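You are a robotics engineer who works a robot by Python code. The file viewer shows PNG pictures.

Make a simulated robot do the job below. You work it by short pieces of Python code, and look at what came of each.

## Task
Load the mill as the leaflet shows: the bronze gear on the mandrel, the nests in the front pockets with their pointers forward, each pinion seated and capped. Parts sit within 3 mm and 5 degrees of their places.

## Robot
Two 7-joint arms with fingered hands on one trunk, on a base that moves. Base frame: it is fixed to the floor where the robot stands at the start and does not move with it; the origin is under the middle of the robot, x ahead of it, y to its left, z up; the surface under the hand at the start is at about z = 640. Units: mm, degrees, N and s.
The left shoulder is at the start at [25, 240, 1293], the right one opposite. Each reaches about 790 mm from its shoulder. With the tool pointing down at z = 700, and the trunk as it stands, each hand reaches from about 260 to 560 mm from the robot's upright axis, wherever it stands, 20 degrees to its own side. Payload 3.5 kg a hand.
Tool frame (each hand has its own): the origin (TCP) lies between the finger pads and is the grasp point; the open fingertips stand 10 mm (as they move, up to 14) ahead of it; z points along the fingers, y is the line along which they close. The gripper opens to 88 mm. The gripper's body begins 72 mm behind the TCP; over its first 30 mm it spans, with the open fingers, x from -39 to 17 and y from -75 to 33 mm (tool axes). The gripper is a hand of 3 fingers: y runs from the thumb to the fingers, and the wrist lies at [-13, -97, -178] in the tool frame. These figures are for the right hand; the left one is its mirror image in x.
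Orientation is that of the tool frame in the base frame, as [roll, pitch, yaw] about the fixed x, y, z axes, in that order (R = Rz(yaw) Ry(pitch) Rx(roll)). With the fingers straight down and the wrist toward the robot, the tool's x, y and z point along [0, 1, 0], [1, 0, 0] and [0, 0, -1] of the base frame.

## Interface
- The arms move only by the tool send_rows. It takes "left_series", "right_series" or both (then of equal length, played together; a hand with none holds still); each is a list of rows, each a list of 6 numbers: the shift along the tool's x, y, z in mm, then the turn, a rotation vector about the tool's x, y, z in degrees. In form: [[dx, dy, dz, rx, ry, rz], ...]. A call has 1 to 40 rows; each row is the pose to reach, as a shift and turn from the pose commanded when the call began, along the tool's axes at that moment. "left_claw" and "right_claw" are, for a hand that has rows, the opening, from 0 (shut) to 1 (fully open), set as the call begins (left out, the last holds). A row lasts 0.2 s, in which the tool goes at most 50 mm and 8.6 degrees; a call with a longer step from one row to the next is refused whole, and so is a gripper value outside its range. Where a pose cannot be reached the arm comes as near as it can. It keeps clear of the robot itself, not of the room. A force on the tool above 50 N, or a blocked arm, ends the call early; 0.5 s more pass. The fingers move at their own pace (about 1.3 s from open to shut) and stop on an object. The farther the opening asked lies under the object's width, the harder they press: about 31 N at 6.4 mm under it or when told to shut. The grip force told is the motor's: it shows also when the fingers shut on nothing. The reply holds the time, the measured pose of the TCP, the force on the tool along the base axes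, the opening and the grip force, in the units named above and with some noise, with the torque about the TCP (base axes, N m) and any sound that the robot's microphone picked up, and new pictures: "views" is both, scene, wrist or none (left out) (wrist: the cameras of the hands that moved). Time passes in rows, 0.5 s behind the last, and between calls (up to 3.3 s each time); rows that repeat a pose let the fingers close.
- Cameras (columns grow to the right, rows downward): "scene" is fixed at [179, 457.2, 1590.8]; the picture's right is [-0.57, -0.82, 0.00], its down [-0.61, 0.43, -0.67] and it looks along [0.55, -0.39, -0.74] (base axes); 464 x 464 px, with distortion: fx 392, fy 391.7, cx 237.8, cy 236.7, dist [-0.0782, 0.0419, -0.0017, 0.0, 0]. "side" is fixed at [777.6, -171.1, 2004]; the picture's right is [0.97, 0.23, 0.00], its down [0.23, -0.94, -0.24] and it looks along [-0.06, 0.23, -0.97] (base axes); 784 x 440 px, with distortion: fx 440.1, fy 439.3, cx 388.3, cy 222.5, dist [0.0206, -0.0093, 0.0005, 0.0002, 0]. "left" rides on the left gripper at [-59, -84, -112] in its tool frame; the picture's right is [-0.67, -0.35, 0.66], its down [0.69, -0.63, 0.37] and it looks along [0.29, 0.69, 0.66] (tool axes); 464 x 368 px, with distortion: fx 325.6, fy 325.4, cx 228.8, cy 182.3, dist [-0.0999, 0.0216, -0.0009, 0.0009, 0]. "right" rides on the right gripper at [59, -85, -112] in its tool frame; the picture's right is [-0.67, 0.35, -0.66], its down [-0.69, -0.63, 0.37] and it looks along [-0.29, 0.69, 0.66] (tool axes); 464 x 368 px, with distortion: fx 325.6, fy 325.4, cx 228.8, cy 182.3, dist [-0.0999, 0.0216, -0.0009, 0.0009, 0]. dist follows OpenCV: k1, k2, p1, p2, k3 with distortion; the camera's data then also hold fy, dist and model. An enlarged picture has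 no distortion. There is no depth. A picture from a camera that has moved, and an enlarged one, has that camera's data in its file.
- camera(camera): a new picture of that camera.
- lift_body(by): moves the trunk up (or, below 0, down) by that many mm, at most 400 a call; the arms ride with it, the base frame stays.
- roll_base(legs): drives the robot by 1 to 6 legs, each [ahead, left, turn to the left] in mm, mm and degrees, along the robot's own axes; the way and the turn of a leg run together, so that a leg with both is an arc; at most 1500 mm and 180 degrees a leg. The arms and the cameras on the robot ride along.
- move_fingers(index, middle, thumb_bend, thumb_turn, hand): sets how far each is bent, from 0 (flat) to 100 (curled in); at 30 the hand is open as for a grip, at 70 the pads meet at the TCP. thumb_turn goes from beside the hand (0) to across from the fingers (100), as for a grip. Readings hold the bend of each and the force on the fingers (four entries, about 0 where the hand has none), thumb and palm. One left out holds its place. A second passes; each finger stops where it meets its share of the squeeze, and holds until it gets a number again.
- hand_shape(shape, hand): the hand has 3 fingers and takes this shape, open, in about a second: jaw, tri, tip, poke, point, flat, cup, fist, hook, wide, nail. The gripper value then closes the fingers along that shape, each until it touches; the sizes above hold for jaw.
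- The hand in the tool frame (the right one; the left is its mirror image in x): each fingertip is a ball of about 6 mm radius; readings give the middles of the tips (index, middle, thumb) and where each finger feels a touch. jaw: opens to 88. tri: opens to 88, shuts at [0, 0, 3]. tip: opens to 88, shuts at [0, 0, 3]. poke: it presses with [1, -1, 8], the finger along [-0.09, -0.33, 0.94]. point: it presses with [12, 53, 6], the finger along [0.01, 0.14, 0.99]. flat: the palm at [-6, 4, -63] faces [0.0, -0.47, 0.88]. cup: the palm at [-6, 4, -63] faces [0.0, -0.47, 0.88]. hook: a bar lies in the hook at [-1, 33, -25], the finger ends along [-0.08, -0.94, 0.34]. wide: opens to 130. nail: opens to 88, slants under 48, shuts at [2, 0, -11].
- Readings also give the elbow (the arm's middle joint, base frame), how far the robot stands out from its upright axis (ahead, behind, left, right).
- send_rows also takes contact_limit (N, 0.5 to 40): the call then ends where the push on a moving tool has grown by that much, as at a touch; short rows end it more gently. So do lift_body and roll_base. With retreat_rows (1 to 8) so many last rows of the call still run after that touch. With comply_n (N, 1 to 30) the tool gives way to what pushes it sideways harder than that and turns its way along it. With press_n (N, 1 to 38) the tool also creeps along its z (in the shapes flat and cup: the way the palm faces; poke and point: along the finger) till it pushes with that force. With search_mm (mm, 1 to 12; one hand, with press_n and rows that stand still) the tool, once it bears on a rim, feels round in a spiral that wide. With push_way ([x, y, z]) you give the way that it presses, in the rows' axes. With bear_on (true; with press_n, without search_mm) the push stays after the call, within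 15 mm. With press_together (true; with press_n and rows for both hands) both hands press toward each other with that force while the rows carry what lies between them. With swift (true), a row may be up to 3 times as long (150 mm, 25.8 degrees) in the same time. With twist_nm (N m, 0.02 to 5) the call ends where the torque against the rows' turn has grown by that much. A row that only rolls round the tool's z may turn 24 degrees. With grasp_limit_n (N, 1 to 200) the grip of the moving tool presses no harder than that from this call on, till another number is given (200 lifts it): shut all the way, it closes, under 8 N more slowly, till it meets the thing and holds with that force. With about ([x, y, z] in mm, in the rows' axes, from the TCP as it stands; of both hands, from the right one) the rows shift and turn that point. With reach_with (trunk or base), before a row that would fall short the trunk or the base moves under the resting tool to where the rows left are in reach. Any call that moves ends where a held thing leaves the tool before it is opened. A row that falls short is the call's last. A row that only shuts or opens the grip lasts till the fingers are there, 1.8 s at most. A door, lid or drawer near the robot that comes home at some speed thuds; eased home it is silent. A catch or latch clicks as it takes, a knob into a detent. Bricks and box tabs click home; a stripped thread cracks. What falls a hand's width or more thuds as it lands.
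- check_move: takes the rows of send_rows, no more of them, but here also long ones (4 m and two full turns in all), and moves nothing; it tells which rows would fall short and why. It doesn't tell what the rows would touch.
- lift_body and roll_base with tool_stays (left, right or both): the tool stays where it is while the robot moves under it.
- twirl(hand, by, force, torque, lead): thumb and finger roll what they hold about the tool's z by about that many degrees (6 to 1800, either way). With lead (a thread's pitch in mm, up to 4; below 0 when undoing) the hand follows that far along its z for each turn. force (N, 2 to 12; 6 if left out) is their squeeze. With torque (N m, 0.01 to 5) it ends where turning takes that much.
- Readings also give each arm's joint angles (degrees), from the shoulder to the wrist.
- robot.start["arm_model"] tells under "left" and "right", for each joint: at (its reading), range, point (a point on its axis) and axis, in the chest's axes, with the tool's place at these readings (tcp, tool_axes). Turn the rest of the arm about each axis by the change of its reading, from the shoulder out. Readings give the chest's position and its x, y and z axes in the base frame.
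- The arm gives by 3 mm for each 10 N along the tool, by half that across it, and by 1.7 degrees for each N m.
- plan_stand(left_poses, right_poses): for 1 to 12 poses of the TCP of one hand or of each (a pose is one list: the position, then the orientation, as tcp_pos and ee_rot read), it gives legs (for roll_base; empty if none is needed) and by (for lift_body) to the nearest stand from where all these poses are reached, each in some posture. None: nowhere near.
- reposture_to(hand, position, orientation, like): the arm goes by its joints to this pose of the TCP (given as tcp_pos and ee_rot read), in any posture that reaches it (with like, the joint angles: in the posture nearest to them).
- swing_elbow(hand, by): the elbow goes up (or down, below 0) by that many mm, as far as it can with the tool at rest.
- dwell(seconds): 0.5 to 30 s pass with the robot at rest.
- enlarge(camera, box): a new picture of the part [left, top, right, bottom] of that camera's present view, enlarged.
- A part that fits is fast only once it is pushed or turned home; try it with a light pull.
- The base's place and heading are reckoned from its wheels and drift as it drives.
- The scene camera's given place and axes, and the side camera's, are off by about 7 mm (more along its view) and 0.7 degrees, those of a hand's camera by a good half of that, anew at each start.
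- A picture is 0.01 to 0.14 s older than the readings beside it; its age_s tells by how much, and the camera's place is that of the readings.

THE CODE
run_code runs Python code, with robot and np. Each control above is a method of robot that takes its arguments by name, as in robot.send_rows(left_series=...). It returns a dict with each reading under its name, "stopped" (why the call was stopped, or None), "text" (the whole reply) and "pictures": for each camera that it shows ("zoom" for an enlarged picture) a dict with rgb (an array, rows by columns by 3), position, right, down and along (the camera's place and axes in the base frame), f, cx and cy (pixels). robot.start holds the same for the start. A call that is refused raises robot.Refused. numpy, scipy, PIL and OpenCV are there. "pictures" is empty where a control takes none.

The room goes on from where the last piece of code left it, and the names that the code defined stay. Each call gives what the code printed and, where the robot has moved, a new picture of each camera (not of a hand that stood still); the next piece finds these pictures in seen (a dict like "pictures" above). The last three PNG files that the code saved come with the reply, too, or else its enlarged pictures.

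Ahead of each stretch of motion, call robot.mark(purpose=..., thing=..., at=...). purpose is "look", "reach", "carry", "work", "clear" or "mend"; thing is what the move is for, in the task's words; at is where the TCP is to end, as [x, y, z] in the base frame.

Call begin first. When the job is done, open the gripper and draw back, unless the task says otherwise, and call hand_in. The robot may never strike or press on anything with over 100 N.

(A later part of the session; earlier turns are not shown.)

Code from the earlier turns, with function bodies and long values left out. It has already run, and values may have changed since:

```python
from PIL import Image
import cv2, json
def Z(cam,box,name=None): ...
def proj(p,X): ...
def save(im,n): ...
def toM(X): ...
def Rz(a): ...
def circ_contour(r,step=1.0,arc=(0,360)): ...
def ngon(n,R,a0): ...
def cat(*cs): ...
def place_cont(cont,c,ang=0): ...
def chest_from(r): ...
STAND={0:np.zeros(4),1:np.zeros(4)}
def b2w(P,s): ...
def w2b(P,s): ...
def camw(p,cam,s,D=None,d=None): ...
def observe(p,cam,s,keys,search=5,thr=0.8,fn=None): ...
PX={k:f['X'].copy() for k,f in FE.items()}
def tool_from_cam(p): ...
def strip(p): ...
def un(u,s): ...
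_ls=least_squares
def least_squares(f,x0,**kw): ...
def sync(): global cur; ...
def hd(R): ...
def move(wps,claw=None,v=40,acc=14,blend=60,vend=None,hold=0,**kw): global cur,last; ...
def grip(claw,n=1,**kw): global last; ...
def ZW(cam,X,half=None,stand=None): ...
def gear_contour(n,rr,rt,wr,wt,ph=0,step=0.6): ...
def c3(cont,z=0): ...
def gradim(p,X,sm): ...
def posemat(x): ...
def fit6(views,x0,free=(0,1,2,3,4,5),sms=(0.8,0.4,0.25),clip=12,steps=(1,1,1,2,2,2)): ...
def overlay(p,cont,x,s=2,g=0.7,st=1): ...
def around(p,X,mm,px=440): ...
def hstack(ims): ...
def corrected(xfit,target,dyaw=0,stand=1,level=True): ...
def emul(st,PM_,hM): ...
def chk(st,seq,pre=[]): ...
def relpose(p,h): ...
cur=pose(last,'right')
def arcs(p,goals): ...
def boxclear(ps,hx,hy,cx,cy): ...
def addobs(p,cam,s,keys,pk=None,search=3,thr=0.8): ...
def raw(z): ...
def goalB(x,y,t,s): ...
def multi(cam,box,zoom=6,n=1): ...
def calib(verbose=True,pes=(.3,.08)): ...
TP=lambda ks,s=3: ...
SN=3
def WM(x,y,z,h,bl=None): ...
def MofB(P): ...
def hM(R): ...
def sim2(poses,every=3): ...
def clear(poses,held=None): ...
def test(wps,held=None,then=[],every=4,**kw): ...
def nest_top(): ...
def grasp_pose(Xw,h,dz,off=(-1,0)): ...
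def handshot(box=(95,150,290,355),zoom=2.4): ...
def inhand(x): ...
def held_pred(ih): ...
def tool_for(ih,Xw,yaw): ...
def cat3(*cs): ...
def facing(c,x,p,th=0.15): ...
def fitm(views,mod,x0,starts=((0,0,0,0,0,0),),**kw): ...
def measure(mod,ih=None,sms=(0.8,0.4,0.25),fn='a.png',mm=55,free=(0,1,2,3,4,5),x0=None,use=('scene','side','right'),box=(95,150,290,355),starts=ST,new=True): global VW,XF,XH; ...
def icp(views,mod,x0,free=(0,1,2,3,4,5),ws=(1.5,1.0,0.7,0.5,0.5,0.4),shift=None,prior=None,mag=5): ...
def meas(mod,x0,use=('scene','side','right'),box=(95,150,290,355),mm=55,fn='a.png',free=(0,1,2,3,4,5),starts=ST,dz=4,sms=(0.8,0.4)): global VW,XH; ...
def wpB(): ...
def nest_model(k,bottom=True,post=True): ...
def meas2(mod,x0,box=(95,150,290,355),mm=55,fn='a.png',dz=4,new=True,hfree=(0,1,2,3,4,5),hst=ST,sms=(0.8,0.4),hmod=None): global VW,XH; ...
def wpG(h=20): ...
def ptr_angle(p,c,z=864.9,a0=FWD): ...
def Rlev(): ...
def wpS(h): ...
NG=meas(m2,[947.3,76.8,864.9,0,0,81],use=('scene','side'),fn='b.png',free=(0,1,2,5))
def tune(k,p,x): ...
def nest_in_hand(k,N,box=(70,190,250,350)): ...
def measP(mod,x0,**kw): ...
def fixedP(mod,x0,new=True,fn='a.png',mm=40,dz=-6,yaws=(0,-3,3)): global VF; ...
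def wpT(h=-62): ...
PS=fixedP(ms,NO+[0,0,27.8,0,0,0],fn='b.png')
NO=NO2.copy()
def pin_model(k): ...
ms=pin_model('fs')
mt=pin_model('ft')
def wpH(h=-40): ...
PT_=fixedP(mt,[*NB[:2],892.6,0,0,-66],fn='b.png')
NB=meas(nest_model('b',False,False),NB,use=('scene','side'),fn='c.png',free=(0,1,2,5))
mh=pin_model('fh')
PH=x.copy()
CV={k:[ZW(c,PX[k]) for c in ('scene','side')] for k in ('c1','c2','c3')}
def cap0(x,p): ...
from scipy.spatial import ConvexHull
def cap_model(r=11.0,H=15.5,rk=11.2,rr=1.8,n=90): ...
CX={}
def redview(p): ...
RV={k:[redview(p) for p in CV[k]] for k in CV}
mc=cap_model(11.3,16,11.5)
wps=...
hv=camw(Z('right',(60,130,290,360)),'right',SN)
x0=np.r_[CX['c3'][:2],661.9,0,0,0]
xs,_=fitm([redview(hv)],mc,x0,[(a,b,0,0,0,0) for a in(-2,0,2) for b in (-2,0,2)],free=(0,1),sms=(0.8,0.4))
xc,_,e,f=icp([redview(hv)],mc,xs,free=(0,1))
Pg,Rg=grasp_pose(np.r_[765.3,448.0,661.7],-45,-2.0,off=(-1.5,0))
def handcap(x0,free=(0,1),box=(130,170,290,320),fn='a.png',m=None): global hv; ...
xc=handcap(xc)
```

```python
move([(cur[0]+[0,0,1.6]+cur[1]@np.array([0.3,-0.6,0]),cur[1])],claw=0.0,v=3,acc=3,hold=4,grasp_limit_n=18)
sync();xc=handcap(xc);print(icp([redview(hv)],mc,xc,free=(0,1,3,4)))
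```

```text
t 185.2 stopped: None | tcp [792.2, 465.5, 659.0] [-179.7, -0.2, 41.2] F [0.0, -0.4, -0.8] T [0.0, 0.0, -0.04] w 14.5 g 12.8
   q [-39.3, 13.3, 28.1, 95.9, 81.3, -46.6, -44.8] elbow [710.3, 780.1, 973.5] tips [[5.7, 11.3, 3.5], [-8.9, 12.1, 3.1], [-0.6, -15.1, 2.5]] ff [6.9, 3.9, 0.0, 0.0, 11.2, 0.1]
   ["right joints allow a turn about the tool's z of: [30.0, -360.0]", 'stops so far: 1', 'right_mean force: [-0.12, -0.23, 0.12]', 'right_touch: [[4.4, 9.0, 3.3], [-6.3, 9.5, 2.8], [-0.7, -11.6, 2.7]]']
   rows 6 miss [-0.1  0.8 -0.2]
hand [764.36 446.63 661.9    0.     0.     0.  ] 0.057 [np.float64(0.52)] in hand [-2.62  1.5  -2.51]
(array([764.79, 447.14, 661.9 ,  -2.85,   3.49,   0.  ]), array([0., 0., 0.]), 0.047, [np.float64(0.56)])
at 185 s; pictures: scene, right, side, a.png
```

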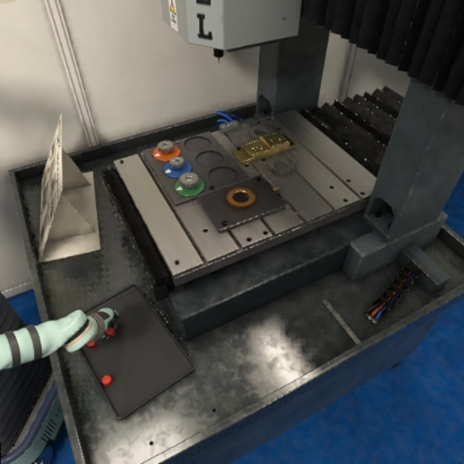

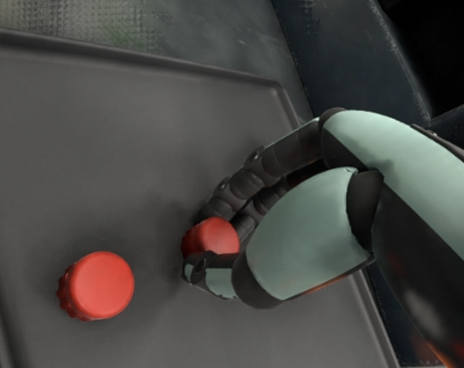

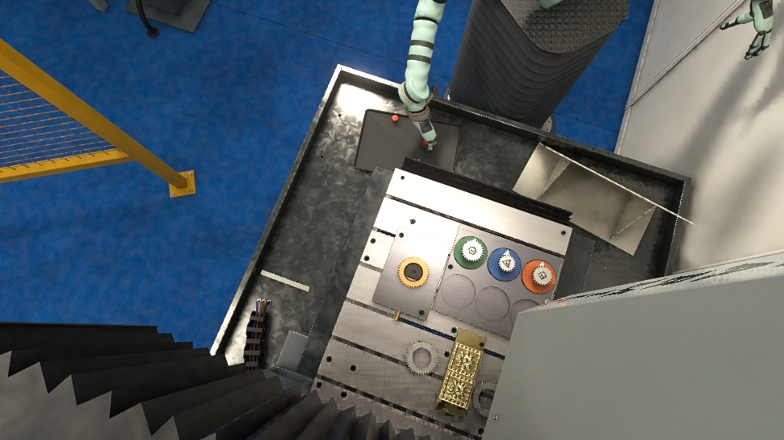

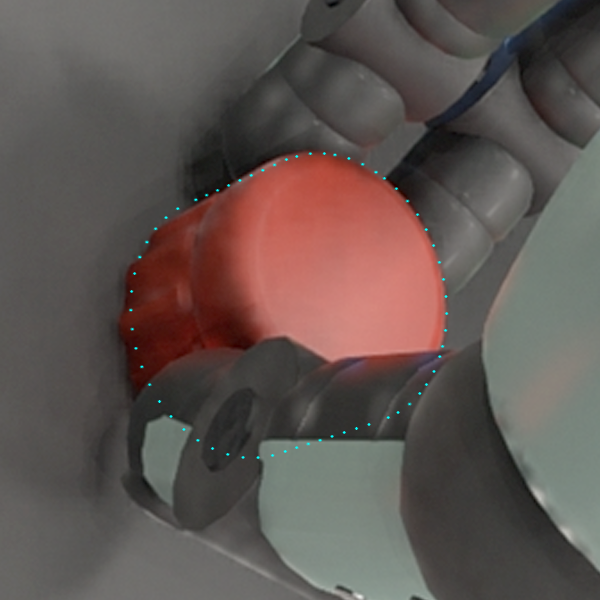

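```python
rv=redview(hv)
for z in (0,1,2,3,4):
    d=(hv['position']-xc[:3]);d/=d[2]
    x,_,e,f=icp([rv],mc,xc+np.r_[d*z,0,0,0],free=(0,1));print(z,x,e,inhand(x)[0])
x,_,e,f=icp([rv],mc,xc+np.r_[d*2,0,0,0],free=(0,1,2));print(x,e,inhand(x)[0])
Vs=[ZW(c,xc[:3]) for c in ('scene','side')]
save(hstack([overlay(around(p,x[:3]-[0,0,7],24,500),mc(x,p),x,1,st=2) for p in Vs+[hv]]),'a.png')
```

```text
0 [764.36 446.62 661.9    0.     0.     0.  ] 0.059 [-2.62  1.51 -2.51]
1 [764.28 447.72 662.9    0.     0.     0.  ] 0.094 [-1.99  0.6  -3.5 ]
2 [764.18 448.76 663.9    0.     0.     0.  ] 0.06 [-1.42 -0.28 -4.5 ]
3 [764.01 449.77 664.9    0.     0.     0.  ] 0.053 [-0.92 -1.18 -5.5 ]
4 [763.85 450.74 665.9    0.     0.     0.  ] 0.073 [-0.44 -2.04 -6.49]
[764.   449.93 665.06   0.     0.     0.  ] 0.069 [-0.83 -1.31 -5.65]
at 185 s; pictures: a.png
```

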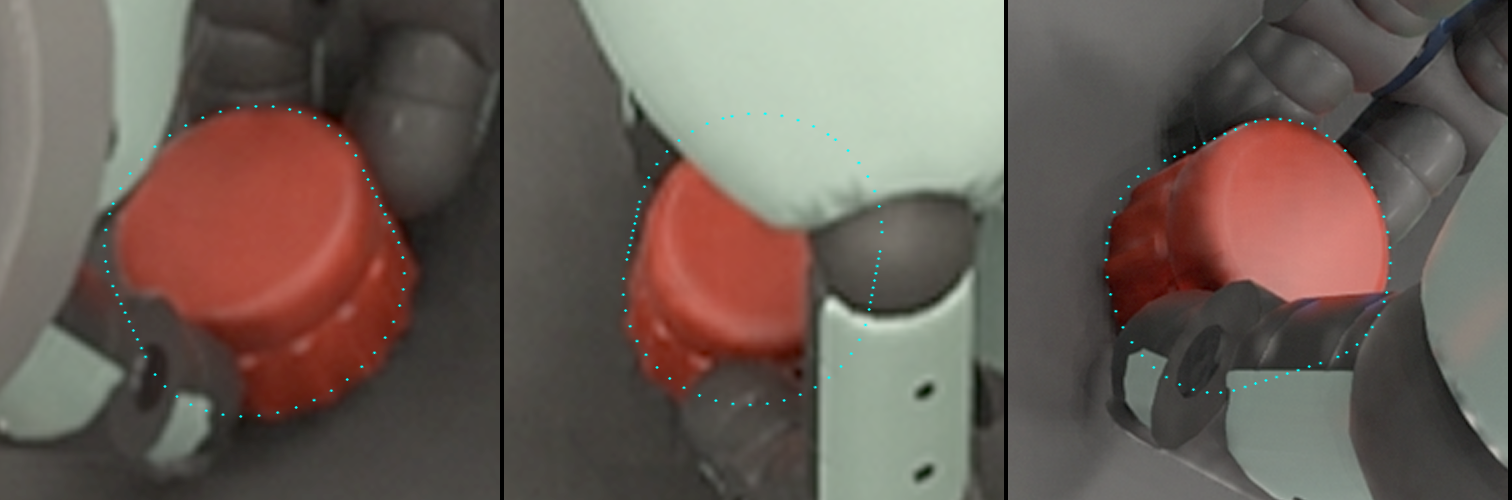

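```python
RVs=[redview(p) for p in Vs+[hv]]
for st in ((0,0),(4,0),(-4,0),(0,4),(0,-4)):
    x1=x.copy();x1[3:5]=st
    y,dd,e,f=icp(RVs,mc,x1,free=(0,1,2,3,4),shift=2);print(st,y,dd,e,np.round(f,2),inhand(y+np.r_[dd,0,0,0])[0])
save(hstack([overlay(around(p,x[:3]-[0,0,7],24,500),mc(y,p),y+(np.r_[dd,0,0,0] if i==2 else 0),1,st=2) for i,p in enumerate(Vs+[hv])]),'a.png')
```

```text
(0, 0) [764.83 449.34 663.03  -0.05   1.65   0.  ] [-0.59 -0.21  1.25] 0.095 [0.83 0.38 0.59] [-1.15 -0.53 -4.88]
(4, 0) [764.89 449.41 663.09  -0.34   2.03   0.  ] [-0.58 -0.5   0.93] 0.102 [0.79 0.39 0.59] [-1.23 -0.32 -4.62]
(-4, 0) [764.91 449.44 663.11  -0.54   2.1    0.  ] [-0.63 -0.31  1.1 ] 0.109 [0.8  0.39 0.61] [-1.1  -0.51 -4.81]
(0, 4) [764.9  449.4  663.11  -0.21   2.08   0.  ] [-0.62 -0.29  1.13] 0.105 [0.8  0.39 0.6 ] [-1.13 -0.5  -4.84]
(0, -4) [764.93 449.41 663.11  -0.43   2.26   0.  ] [-0.62 -0.34  1.06] 0.105 [0.81 0.38 0.59] [-1.12 -0.45 -4.77]
at 185 s; pictures: a.png
```

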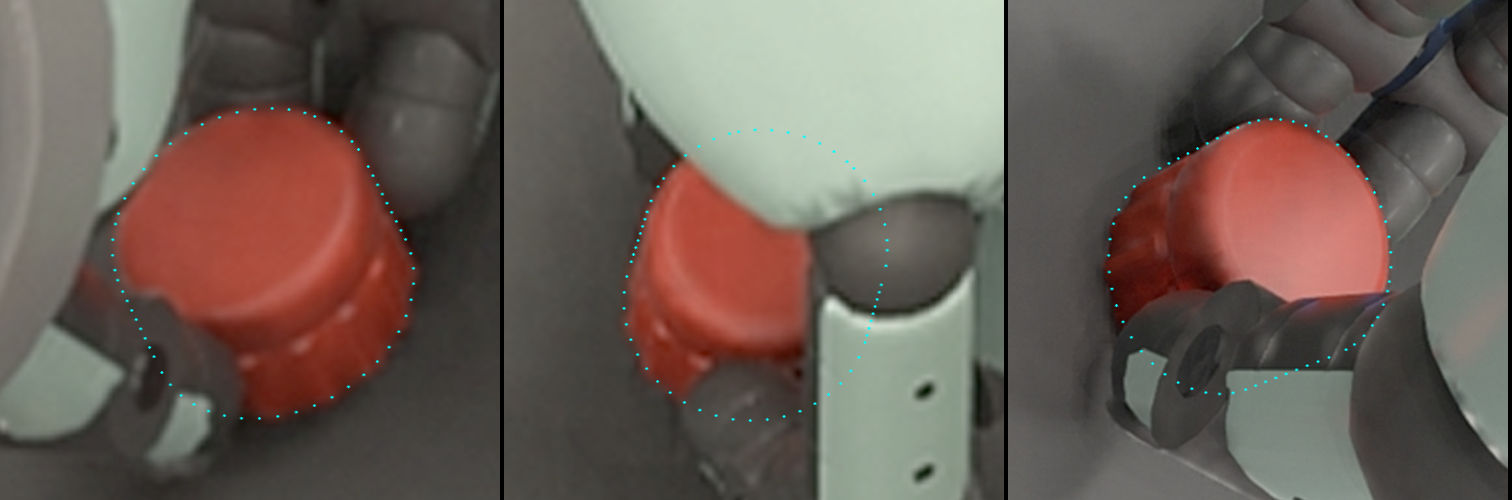

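```python
ihc=inhand(np.r_[y[:3]+dd,0,1.2,0])
def pinmod(x,p):
    top=c3(circ_contour(3.7,0.25),-0.4);far=facing((top[0],-top[1]),x,p,0.1)
    V=p['position']-x[:3];V[2]=0;V/=np.linalg.norm(V);s=np.array([-V[1],V[0],0])
    zs=np.arange(-1.5,-8.5,-0.4);P=np.vstack([np.outer(np.ones(len(zs)),k*3.9*s)+np.outer(zs,[0,0,1]) for k in(-1,1)]);T=np.tile([0,0,1.],(len(P),1))
    return cat3(far,(P,T))
PINS={};ims=[[],[]];PV={}
for nm,N,Pn,md in (('o',NO,PS,ms),('b',NB,PT_,mt),('g',NG,PH,mh)):
    V=[ZW(c,Pn[:3]) for c in ('scene','side')];PV[nm]=V
    xq,_,e,f=icp(V,md,Pn,ws=(1,.7,.5,.4));
    xp,_,e2,f2=icp(V,pinmod,np.r_[xq[:2],902.3,0,0,0],free=(0,1,2),ws=(1,.7,.5,.4));PINS[nm]=xp
    print(nm,'pinion',xq,e,'pin',xp[:3],e2,np.round(f2,2),'ptr',ptr_angle(V[0],xp),ptr_angle(V[1],xp))
    for i in (0,1): ims[i].append(overlay(around(V[i],xp[:3]-[0,0,5],15,400),pinmod(xp,V[i]),xp,1,st=2))
save(np.vstack([hstack(r) for r in ims]),'a.png')
```

```text
o pinion [1130.68   55.19  892.63   -0.41    0.05   83.02] 0.097 pin [1130.62   55.14  902.5 ] 0.102 [0.84 0.91] ptr (np.float64(84.1), 84.2, np.float64(30.56), 1.6) (np.float64(84.4), 83.7, np.float64(30.87), 1.18)
b pinion [1038.47   64.95  892.72   -0.18    0.3   -64.57] 0.135 pin [1038.89   65.4   902.4 ] 0.08 [0.78 0.86] ptr (np.float64(86.1), 86.4, np.float64(30.54), 1.84) (np.float64(86.1), 86.7, np.float64(30.82), 1.83)
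g pinion [946.77  76.19 892.75  -0.15  -0.15  -7.56] 0.098 pin [947.1   76.36 901.96] 0.054 [0.81 1.  ] ptr (np.float64(81.6), 81.7, np.float64(30.22), 1.89) (np.float64(82.2), 79.7, np.float64(30.5), 0.95)
at 185 s; pictures: a.png
```

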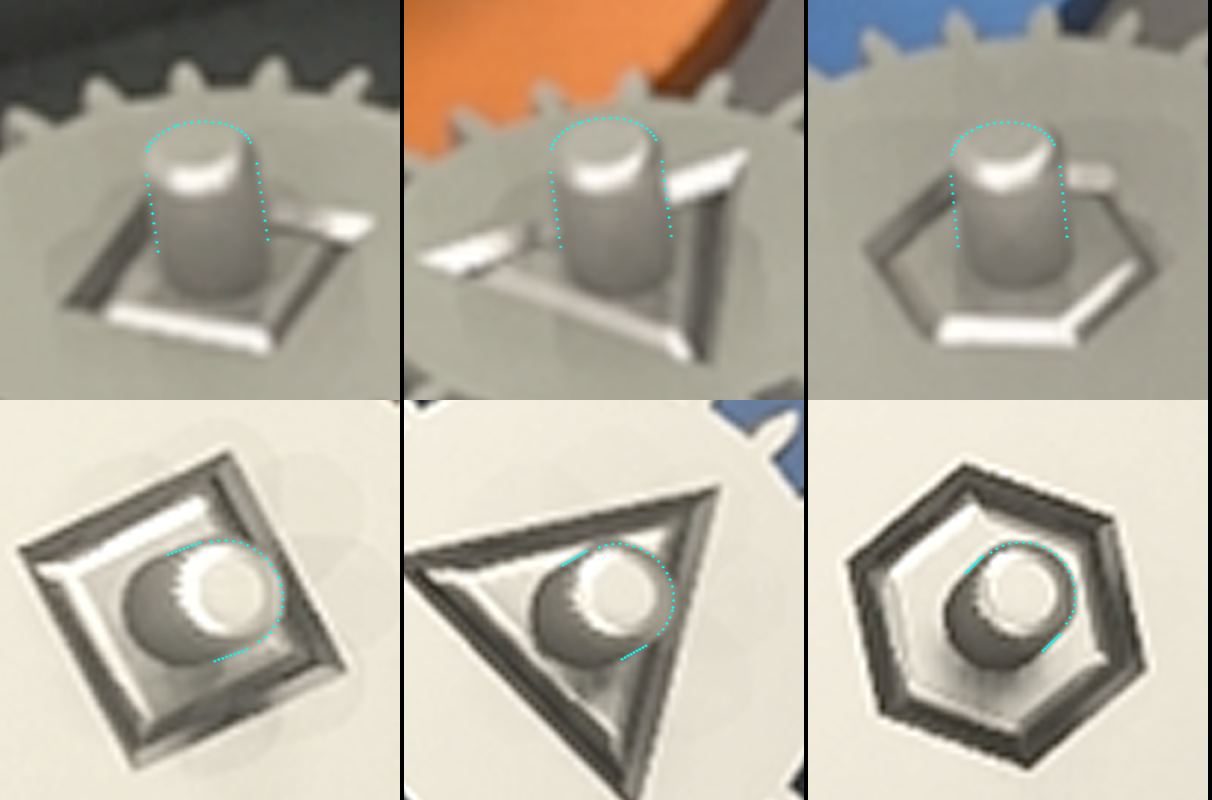

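```python
PINW={'o':np.array([1130.65,55.15,902.3]),'b':np.array([1038.8,65.35,902.3]),'g':np.array([947.1,76.35,902.3])}
def yaw_for(ih,h):
    return held_pred(ih)[5]+(h-hM(cur[1]))
Pt,Rt=tool_for(ihc,PINW['o']+[0,0,16+16],yaw_for(ihc,-70));print(Pt,MofB(Pt),hM(Rt))
wps=[(cur[0]+[0,0,45],cur[1],25),WM(700,520,800,-48,60),WM(690,435,940,-55,70),WM(880,270,958,-65,120),(Pt+[0,0,22],Rt,22),(Pt,Rt)]
test(wps,held=(12,12),then=[(Pt-[0,0,30],Rt)],every=50)
```

```text
[1172.8    86.43  929.2 ] [1118.83  180.36  929.56] -70.00307321866995
rows 23 clear {'table': 35, 'plate': 20, 'bellow': 43, 'pins': 0}
0 [711. 532. 667.] -45 err 0.0 [-40.  13.  29.  98.  80. -48. -43.] elb [608. 845. 976.] wr [633. 591. 845.]
22 [1119.  180.  930.] -70 err 0.0 [ 51.  43.  -7.  52.  47. -78.  48.] elb [ 885.  485. 1074.] wr [1070.  268. 1106.]
every row is in reach
at 185 s; pictures: scene, side
```

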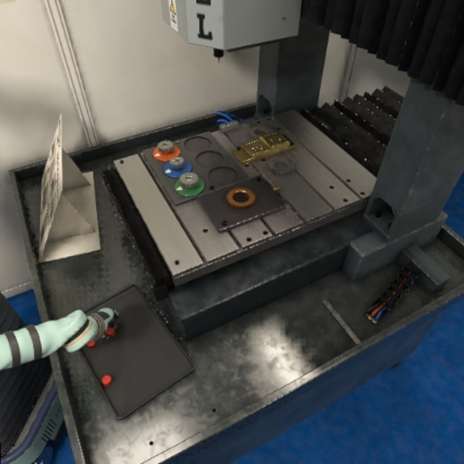

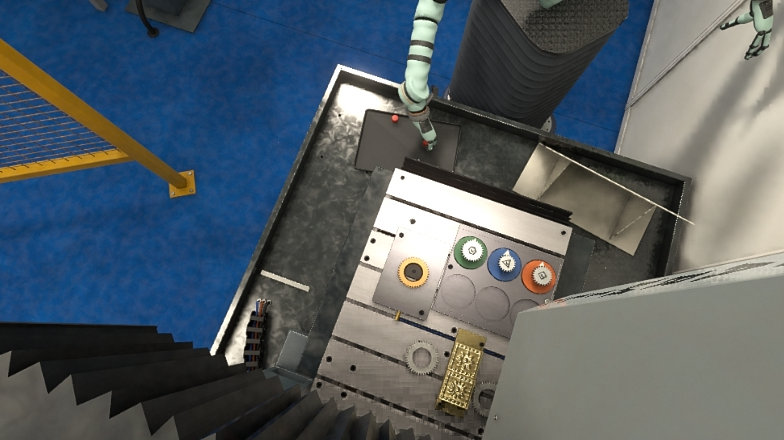

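```python
robot.mark(purpose='carry',thing='first cap onto the pin of the orange nest',at=[float(a) for a in (Pt-[0,0,26])])
move(wps);sync()
def capfit(x0,free=(0,1,2,3,4),fn='a.png',dz=-7,mm=26,hand=True):
    global VC,hv
    VC=[ZW(c,x0[:3]) for c in ('scene','side')];hv=camw(Z('right',(130,170,290,320)),'right',SN)
    R_=[redview(p) for p in VC+[hv]]
    xs,_=fitm(R_[:2],mc,x0,[(a,b,c,0,0,0) for a,b,c in((0,0,0),(2,0,0),(-2,0,0),(0,2,0),(0,-2,0),(0,0,2),(0,0,-2))],free=(0,1,2),sms=(0.8,0.4))
    xf,_,e,f=icp(R_[:2],mc,xs,free=(0,1,2),ws=(1,.7,.5,.4));print('pred ',x0,'\nfixed',xf,e,np.round(f,2))
    xh_,_,e,f=icp(R_[2:],mc,x0,free=(0,1));print('hand ',xh_,e,np.round(f,2),inhand(xh_)[0])
    dd=xh_[:3]-xf[:3]
    save(hstack([overlay(around(p,xx[:3]+[0,0,dz],mm,500),mc(xx,p),xx,1,st=2) for p,xx in zip(VC+[hv],(xf,xf,xh_))]),fn);return xf,xh_
xf,xh_=capfit(held_pred(ihc))
```

```text
t 191.0 stopped: None | tcp [1175.7, 87.3, 929.5] [179.6, -0.9, 16.3] F [0.9, 0.3, -0.6] T [-0.01, 0.0, -0.02] w 13.3 g 12.8
   q [51.9, 48.7, -19.3, 53.5, 55.8, -75.6, 53.3] elbow [944.0, 398.3, 1090.6] tips [[4.6, 9.5, 3.6], [-9.4, 13.3, 3.2], [-2.4, -15.3, 2.3]] ff [6.5, 5.7, 0.1, 0.1, 10.7, 0.0]
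   ["right joints allow a turn about the tool's z of: [50.0, -50.0]", 'stops so far: 1', 'right_touch: [[3.1, 6.2, 2.8], [-8.4, 10.6, 3.8], [-3.1, -11.3, 2.9]]']
   rows 23 miss [2.9 0.9 0.3]
pred  [1132.66   56.27  935.59    0.17    0.09  -24.99] 
fixed [1131.22   55.95  931.06    0.17    0.09  -24.99] 0.143 [0.7  0.42]
hand  [1130.17   58.07  935.59    0.17    0.09  -24.99] 0.144 [0.56] [-3.12 -2.78 -4.81]
at 191 s; pictures: scene, right, side, a.png
```

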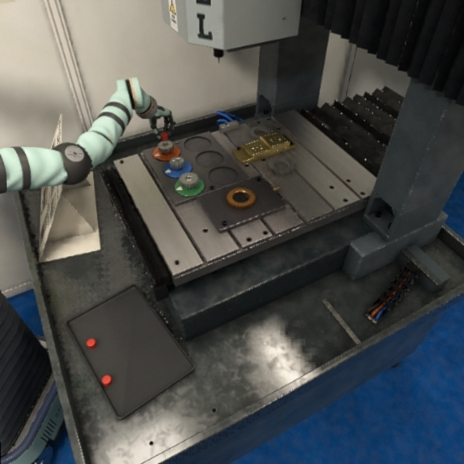

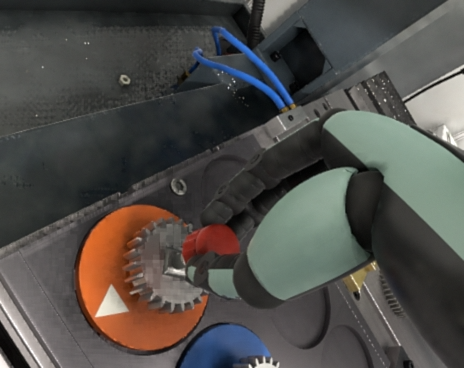

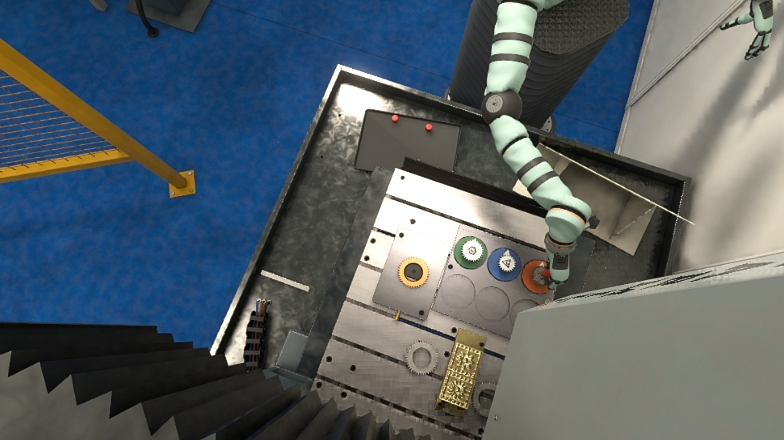

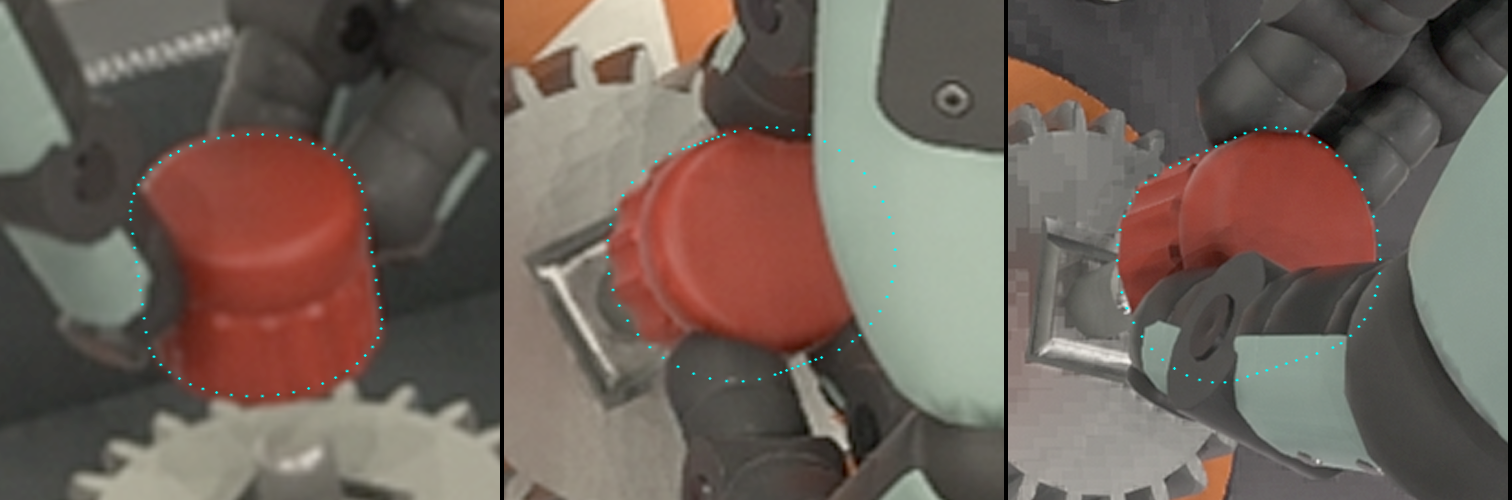

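```python
R_=[redview(p) for p in VC+[hv]]
res=[]
for H in (16,17,18):
  for r,rk in ((11.0,11.3),(11.3,11.5)):
    m=cap_model(r,H,rk)
    xs,s=fitm(R_[:2],m,xf,[(a,b,c,t1,t2,0) for a,b,c in((0,0,0),(1,1,1),(0,2,1)) for t1,t2 in ((0,0),(5,0),(-5,0),(0,5),(0,-5))],free=(0,1,2,3,4),sms=(0.8,0.4))
    y,_,e,f=icp(R_[:2],m,xs,free=(0,1,2,3,4),ws=(1,.7,.5,.4));print(H,r,y,e,np.round(f,2),s)
save(hstack([around(p,xf[:3]+[0,0,-7],20,700)['rgb'] for p in VC]),'a.png')
save(around(hv,xh_[:3]+[0,0,-7],24,800)['rgb'],'b.png')
```

```text
16 11.0 [1128.88   55.48  930.95    3.06  -10.05  -24.99] 0.113 [0.76 0.64] [1.91 1.69]
16 11.3 [1129.7    55.39  930.74    3.45   -8.24  -24.99] 0.102 [0.86 0.45] [1.91 1.56]
17 11.0 [1128.93   55.41  931.52    3.23   -9.57  -24.99] 0.111 [0.86 0.6 ] [1.96 1.69]
17 11.3 [1129.69   55.31  931.22    3.89   -8.    -24.99] 0.092 [0.83 0.45] [1.9  1.55]
18 11.0 [1128.88   55.31  931.92    3.59   -9.64  -24.99] 0.116 [0.81 0.55] [1.9  1.68]
18 11.3 [1129.56   55.26  931.08    4.5    -9.1   -24.99] 0.086 [0.61 0.43] [1.79 1.54]
at 191 s; pictures: a.png, b.png
```

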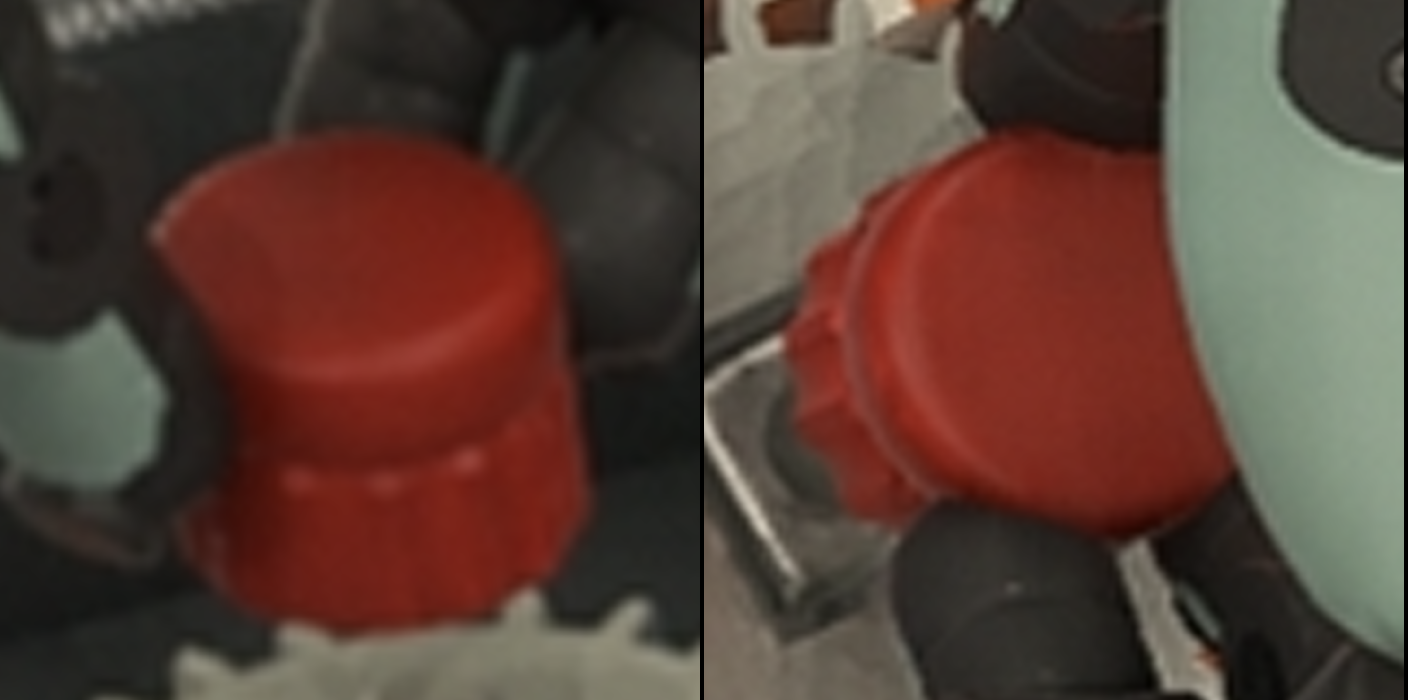

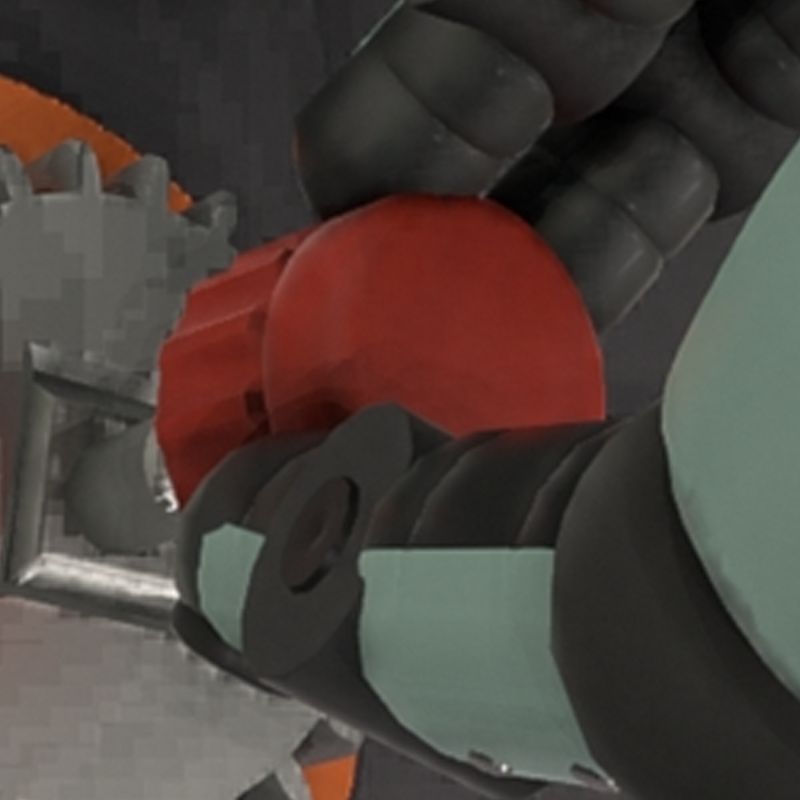

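```python
m=cap_model(11.1,16.5,11.4)
y0=np.array([1129.3,55.4,931.2,3.5,-9,0])
xh2_,s=fitm(R_[2:],m,y0,[(a,b,0,0,0,0) for a in(-3,0,3) for b in (-3,0,3)],free=(0,1,3,4),sms=(0.8,0.4));print(xh2_,s)
xh2_,_,e,f=icp(R_[2:],m,xh2_,free=(0,1,3,4));print(xh2_,e,f)
y,dd,e,f=icp(R_,m,y0,free=(0,1,2,3,4),shift=2);print(y,dd,e,f,inhand(y)[0])
def capfull(x,p):
    a=m(x,p);return cat3(a,c3(circ_contour(9.4,0.5),0),facing(c3(circ_contour(11.2,0.5),-8.0),x,p))
save(hstack([overlay(around(p,y[:3]-[0,0,7],20,520),capfull(y,p),y+(np.r_[dd,0,0,0] if i==2 else 0),1,st=2) for i,p in enumerate(VC+[hv])]),'a.png')
```

```text
[1129.32   54.94  931.2    -5.28   -0.36    0.  ] [1.61]
[1128.91   54.4   931.2    -4.25   -1.24    0.  ] 0.043 [np.float64(0.48)]
[1129.59   55.7   931.25    1.16   -7.01    0.  ] [-0.66  1.07  3.35] 0.109 [np.float64(0.89), np.float64(0.4), np.float64(0.52)] [-4.31 -0.66 -0.48]
at 191 s; pictures: a.png
```

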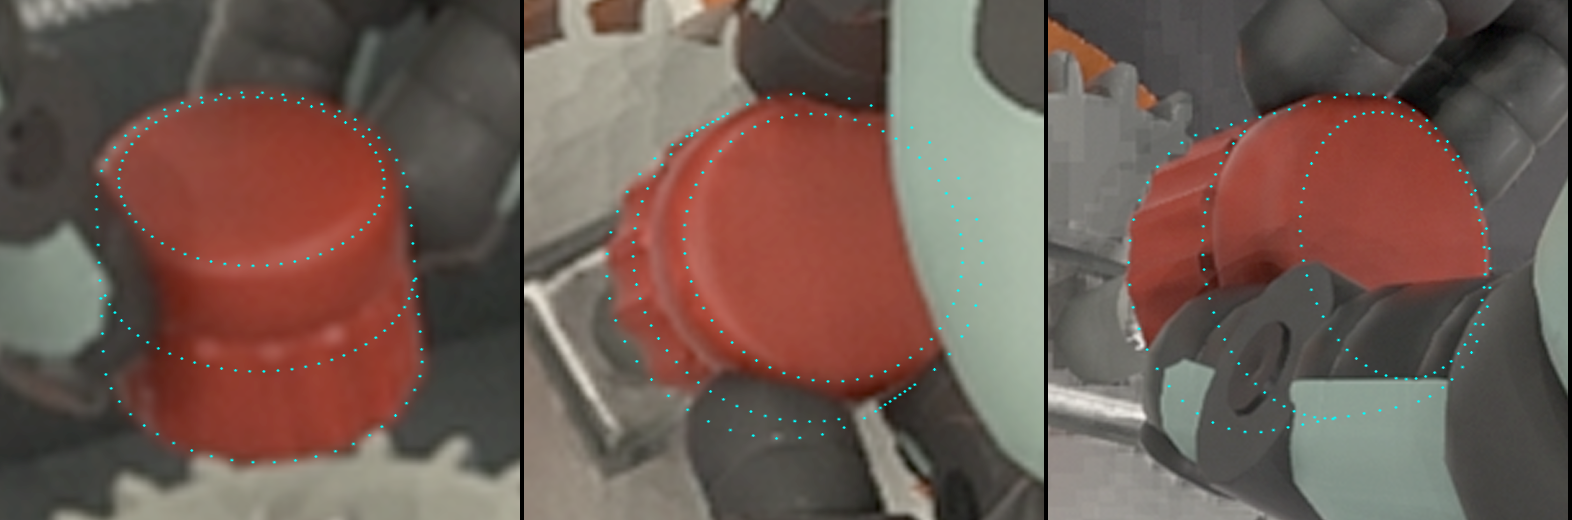

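```python
from PIL import ImageDraw
def outline(p,X,mm=20,px=640,th=None):
    q=around(p,X,mm,px);im=q['rgb'].astype(np.float32);im=cv2.GaussianBlur(im,(0,0),1.2);d=im[...,0]-0.5*(im[...,1]+im[...,2])
    loc=cv2.dilate(d,np.ones((21,21)));lo=cv2.erode(d,np.ones((21,21)))
    mask=((d>0.5*(loc+np.maximum(lo,-10)))&(d>14))|(d>55)
    mask&=(im[...,1]<im[...,2]*1.45+12)
    n,lab=cv2.connectedComponents(mask.astype(np.uint8));k=lab[px//2-40,px//2] or np.bincount(lab[lab>0]).argmax()
    c=max(cv2.findContours((lab==k).astype(np.uint8),cv2.RETR_EXTERNAL,cv2.CHAIN_APPROX_NONE)[0],key=len)[:,0].astype(float)
    return q,c
def drawo(q,c,extra=None):
    im=Image.fromarray((255*(q['rgb']/255.)**0.6).astype(np.uint8));d=ImageDraw.Draw(im)
    for u in c[::4]: d.point(tuple(u),fill=(255,255,0))
    for i in range(0,len(c),100): d.text(tuple(c[i]),str(i),fill=(0,255,255))
    if extra is not None:
        for u in extra: d.ellipse([u[0]-1,u[1]-1,u[0]+1,u[1]+1],fill=(0,255,255))
    return np.array(im)
OL=[outline(p,y[:3]-[0,0,7]+(dd if i==2 else 0)) for i,p in enumerate(VC+[hv])]
save(hstack([drawo(*o) for o in OL[:2]]),'a.png');save(drawo(*OL[2]),'b.png')
```

```text
at 191 s; pictures: a.png, b.png
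```

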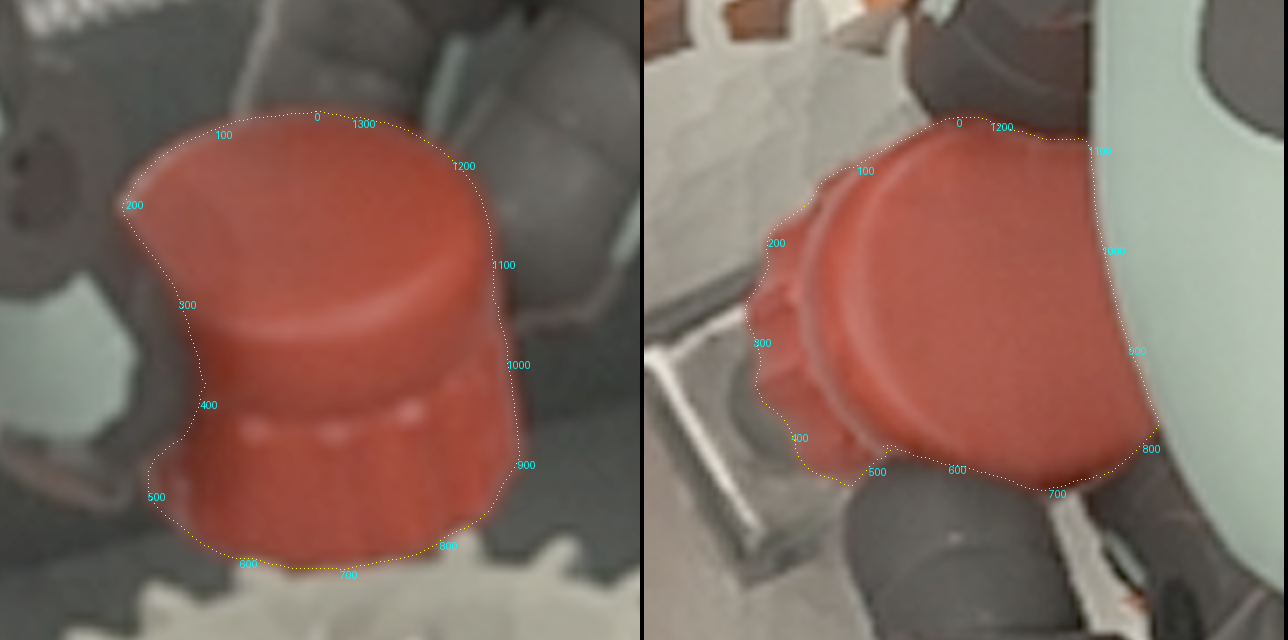

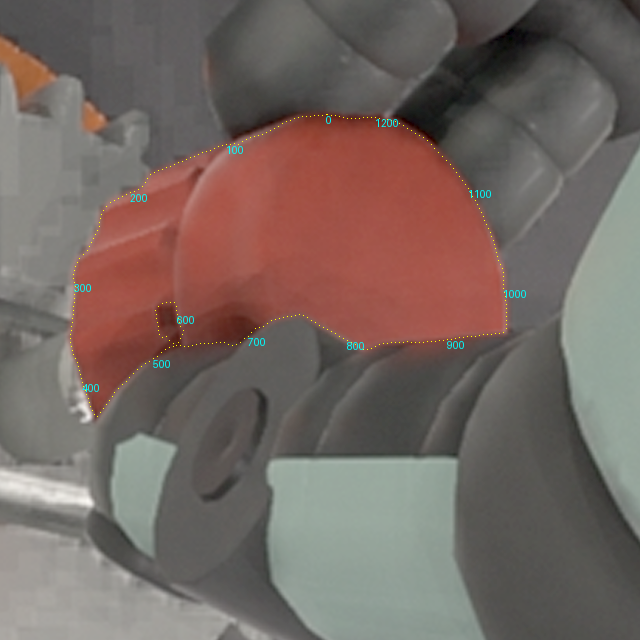

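```python
AA=np.linspace(0,2*np.pi,72,endpoint=False)
def cap_pts(sh,upper=False):
    ru,rk,H,rr,hu=sh
    prof=[(ru-rr+rr*np.sin(a),-rr+rr*np.cos(a)) for a in np.radians([0,20,40,60,75,90])]+[(ru,-hu)]
    if not upper: prof+=[(rk,-hu-1.5),(rk,-H)]
    return np.vstack([np.c_[q*np.cos(AA),q*np.sin(AA),np.full(len(AA),z)] for q,z in prof])
def hulld(q,P,x,pts):
    u=proj(q,P@posemat(x).T+x[:3]);E=ConvexHull(u).equations;ppm=q['f']/np.linalg.norm(x[:3]-q['position'])
    return (pts@E[:,:2].T+E[:,2]).max(1)/ppm
def seg(c,rs,st=6): return np.vstack([c[a:b:st] for a,b in rs])
UP={k:[outline(p,CX[k][:3]-[0,0,7]) for p in CV[k]] for k in ('c1','c3')}
D_s=seg(OL[0][1],[(0,185),(485,600),(650,780),(840,1340)]);D_d=seg(OL[1][1],[(15,460),(690,790)]);D_h=seg(OL[2][1],[(105,410),(985,1160)])
U_d=np.array([(838,190),(818,228),(805,270),(801,310),(808,355),(826,400),(850,435)])-[644,0]
U_h=np.array([(205,172),(188,200),(177,235),(174,270),(177,305),(182,335)])
def resid(z,usehand=True,parts=False):
    sh=z[:5];x=np.r_[z[5:10],0];d=z[10:13];P=cap_pts(sh);Pu=cap_pts(sh,True);bh=z[19]
    r=[hulld(OL[0][0],P,x,D_s),hulld(OL[1][0],P,x,D_d),hulld(OL[1][0],Pu,x,U_d)*1.5]
    xh=x+np.r_[d,0,0,0];w=1 if usehand else 1e-3
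    r+=[w*(hulld(OL[2][0],P,xh,D_h)-bh),w*1.5*(hulld(OL[2][0],Pu,xh,U_h)-bh)]
    for i,k in enumerate(UP):
        for q,c in UP[k]: r.append(0.7*hulld(q,P,np.r_[z[13+3*i:16+3*i],0,0,0],c[::10]))
    r+=[d*0.25,np.array([(sh[3]-1.8)*1,(sh[4]-6.3)*0.5,bh*5])]
    return r if parts else np.concatenate(r)
z0=np.r_[11,11.2,16,1.8,6.3,y[:3],0,-4,0,0,1,CX['c1'][:3],CX['c3'][:3],0]
for uh in (False,True):
    s=_ls(lambda z:resid(z,uh),z0,loss='soft_l1',f_scale=0.25);z=s.x;print(uh,'shape',z[:5],'pose',z[5:10],'d',z[10:13],'tray z',z[15],z[18],z[19],[round(float(np.std(a)),2) for a in resid(z,uh,True)])
def hullpts(q,P,x):
    u=proj(q,P@posemat(x).T+x[:3]);return u[ConvexHull(u).vertices]
x=np.r_[z[5:10],0]
save(hstack([drawo(*OL[i],np.vstack([hullpts(OL[i][0],cap_pts(z[:5],u_),x+(np.r_[z[10:13],0,0,0] if i==2 else 0)) for u_ in (0,1)])) for i in range(3)]),'a.png')
```

```text
False shape [10.96 10.67 17.19  1.6   5.94] pose [1130.12   56.29  931.66   -0.97   -3.06] d [-0. -0.  0.] tray z 662.9893241868473 662.653927246676 -1.2375015846922574e-06 [0.15, 0.29, 0.32, 0.0, 0.0, 0.16, 0.85, 0.13, 0.29, 0.0, 0.09]
True shape [10.97 10.66 17.21  1.63  6.1 ] pose [1130.17   56.31  931.67   -1.08   -2.81] d [-0.82 -1.27  0.78] tray z 662.987462385146 662.6547712240322 -0.0009122387597992092 [0.14, 0.29, 0.31, 0.12, 0.07, 0.16, 0.85, 0.13, 0.28, 0.22, 0.07]
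at 191 s; pictures: a.png
```

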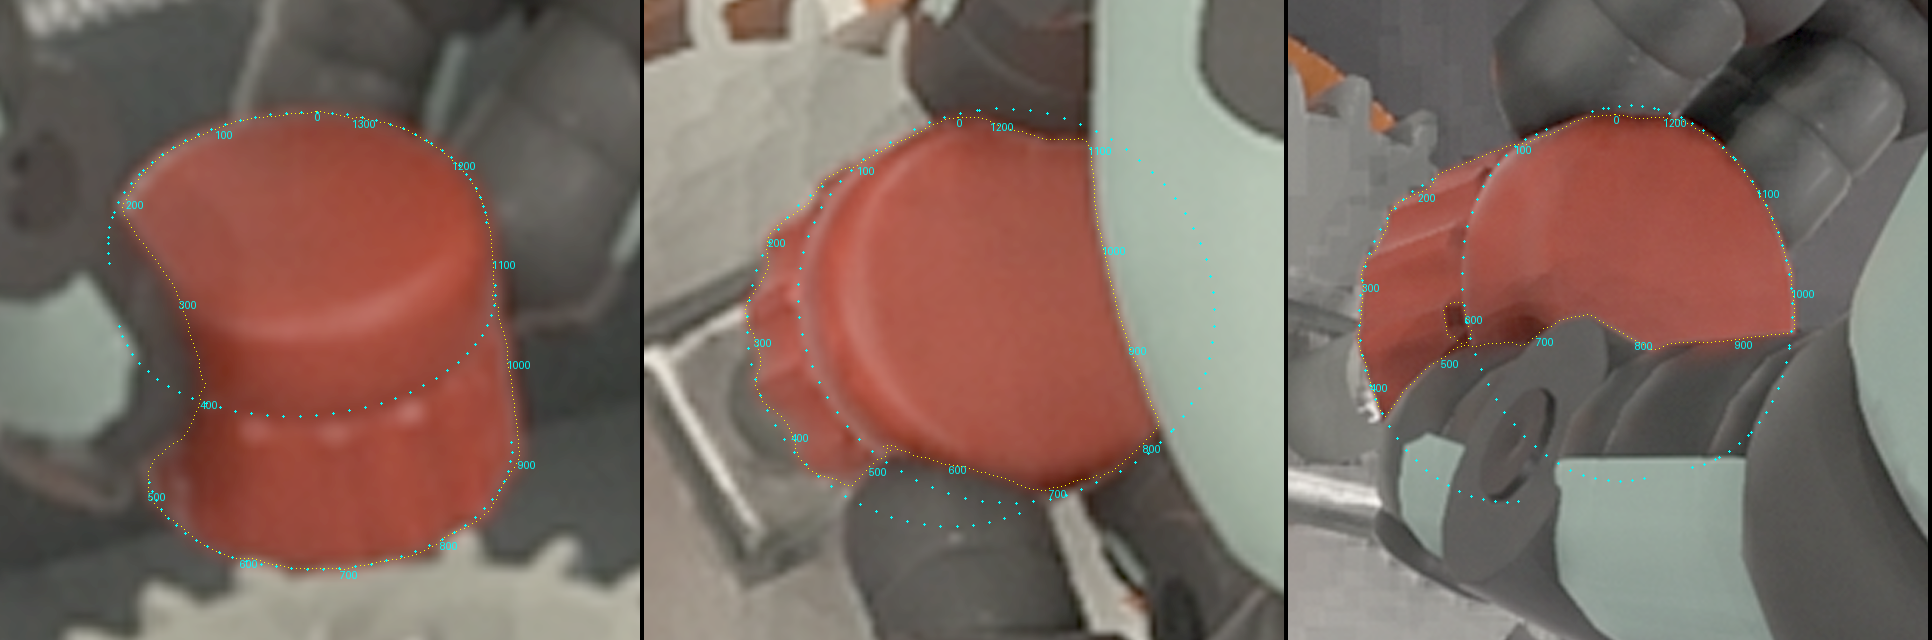

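```python
SH=z[:5].copy();CP=cap_pts(SH);CPU=cap_pts(SH,True);HC=SH[2]
xcap=np.r_[z[5:10],0];DH=z[10:13].copy()
def capfit2(x0,new=True,free=(0,1,2,3,4),fn='a.png',usehand=True,d0=None,cams=('scene','side')):
    global VC,hv,OL,DH2
    d0=DH if d0 is None else d0
    if new: VC=[ZW(c,x0[:3]) for c in cams];hv=camw(Z('right',(130,170,290,320)),'right',SN) if usehand else None
    Vs=VC+([hv] if usehand else []);nf=len(VC)
    OL=[outline(p,x0[:3]-[0,0,7]+(d0 if i==nf else 0)) for i,p in enumerate(Vs)];free=list(free)
    pts=[c[::6] for q,c in OL];x=np.array(x0,float);d=np.array(d0,float)
    def rs(x,d): return [hulld(OL[i][0],CP,x+(np.r_[d,0,0,0] if i==nf else 0),pts[i]) for i in range(len(OL))]
    for w in (2.0,1.2,0.8,0.5,0.4,0.35,0.3,0.3):
        W_=[np.where(r<0,np.exp(-0.5*(r/w)**2),1/(1+(r/(3*w))**2)) for r in rs(x,d)]
        def f(v):
            xx=x.copy();xx[free]=v[:len(free)];dd=v[len(free):]
            return np.concatenate([r*np.sqrt(w_) for r,w_ in zip(rs(xx,dd),W_)]+[(dd-d0)*0.4,(xx[3:5]-x0[3:5])*0.1])
        s=_ls(f,np.r_[x[free],d]);x[free]=s.x[:len(free)];d=s.x[len(free):]
    DH2=d;R=posemat(x)
    print('pred',np.array(x0),'\ncap ',x,'bottom',x[:3]-R[:,2]*HC,'d',d,'used',[round(float((w_>.5).mean()),2) for w_ in W_],'in hand',inhand(x)[0])
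    save(hstack([drawo(*OL[i],np.vstack([hullpts(OL[i][0],P,x+(np.r_[d,0,0,0] if i==nf else 0)) for P in (CP,CPU)])) for i in range(len(OL))]),fn);return x
xx=capfit2(xcap+[0.5,-0.5,0.5,1,2,0],new=False)
P1,R1=corrected(xcap,PINW['o']+[0,0,HC+3.5],dyaw=0,stand=SN)
move([(P1,R1)],v=4,acc=4,contact_limit=4);sync();print(cur[0]-P1)
xcap=capfit2(np.r_[PINW['o']+[0,0,HC+3.5]+Rz(STAND[SN][3])@(cur[0]-P1),0,0,0])
```

```text
pred [1130.67   55.81  932.17   -0.08   -0.81    0.  ] 
cap  [1130.03   56.29  931.68   -1.4    -3.26    0.  ] bottom [1131.01   55.88  914.5 ] d [-0.88 -1.14  0.74] used [0.81, 0.32, 0.62] in hand [-3.73 -1.12 -0.9 ]
t 192.5 stopped: None | tcp [1175.2, 87.4, 921.7] [-178.9, 1.2, 16.4] F [0.2, 0.5, -0.1] T [-0.01, 0.02, -0.04] w 14.3 g 12.5
   q [53.9, 47.3, -20.5, 49.6, 55.1, -76.2, 51.9] elbow [958.5, 401.5, 1093.6] tips [[4.6, 9.5, 3.6], [-9.4, 13.3, 3.2], [0.8, -15.5, 2.3]] ff [7.9, 5.2, 0.1, 0.0, 10.8, 0.0]
   ["right joints allow a turn about the tool's z of: [40.0, -40.0]", 'stops so far: 1', 'right_touch: [[2.8, 7.9, 2.8], [-7.7, 9.0, 4.1], [-1.4, -11.2, 2.8]]']
   rows 6 miss [-0.   0.9  0.1]
[ 0.81 -0.07 -0.34]
pred [1131.46   55.04  922.66    0.      0.      0.  ] 
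cap  [1131.23   56.1   924.02    0.04   -0.11    0.  ] bottom [1131.26   56.11  906.82] d [ 0.31 -1.59 -0.02] used [0.8, 0.38, 0.59] in hand [-3.58 -2.21 -2.26]
at 192 s; pictures: scene, right, side, a.png
```

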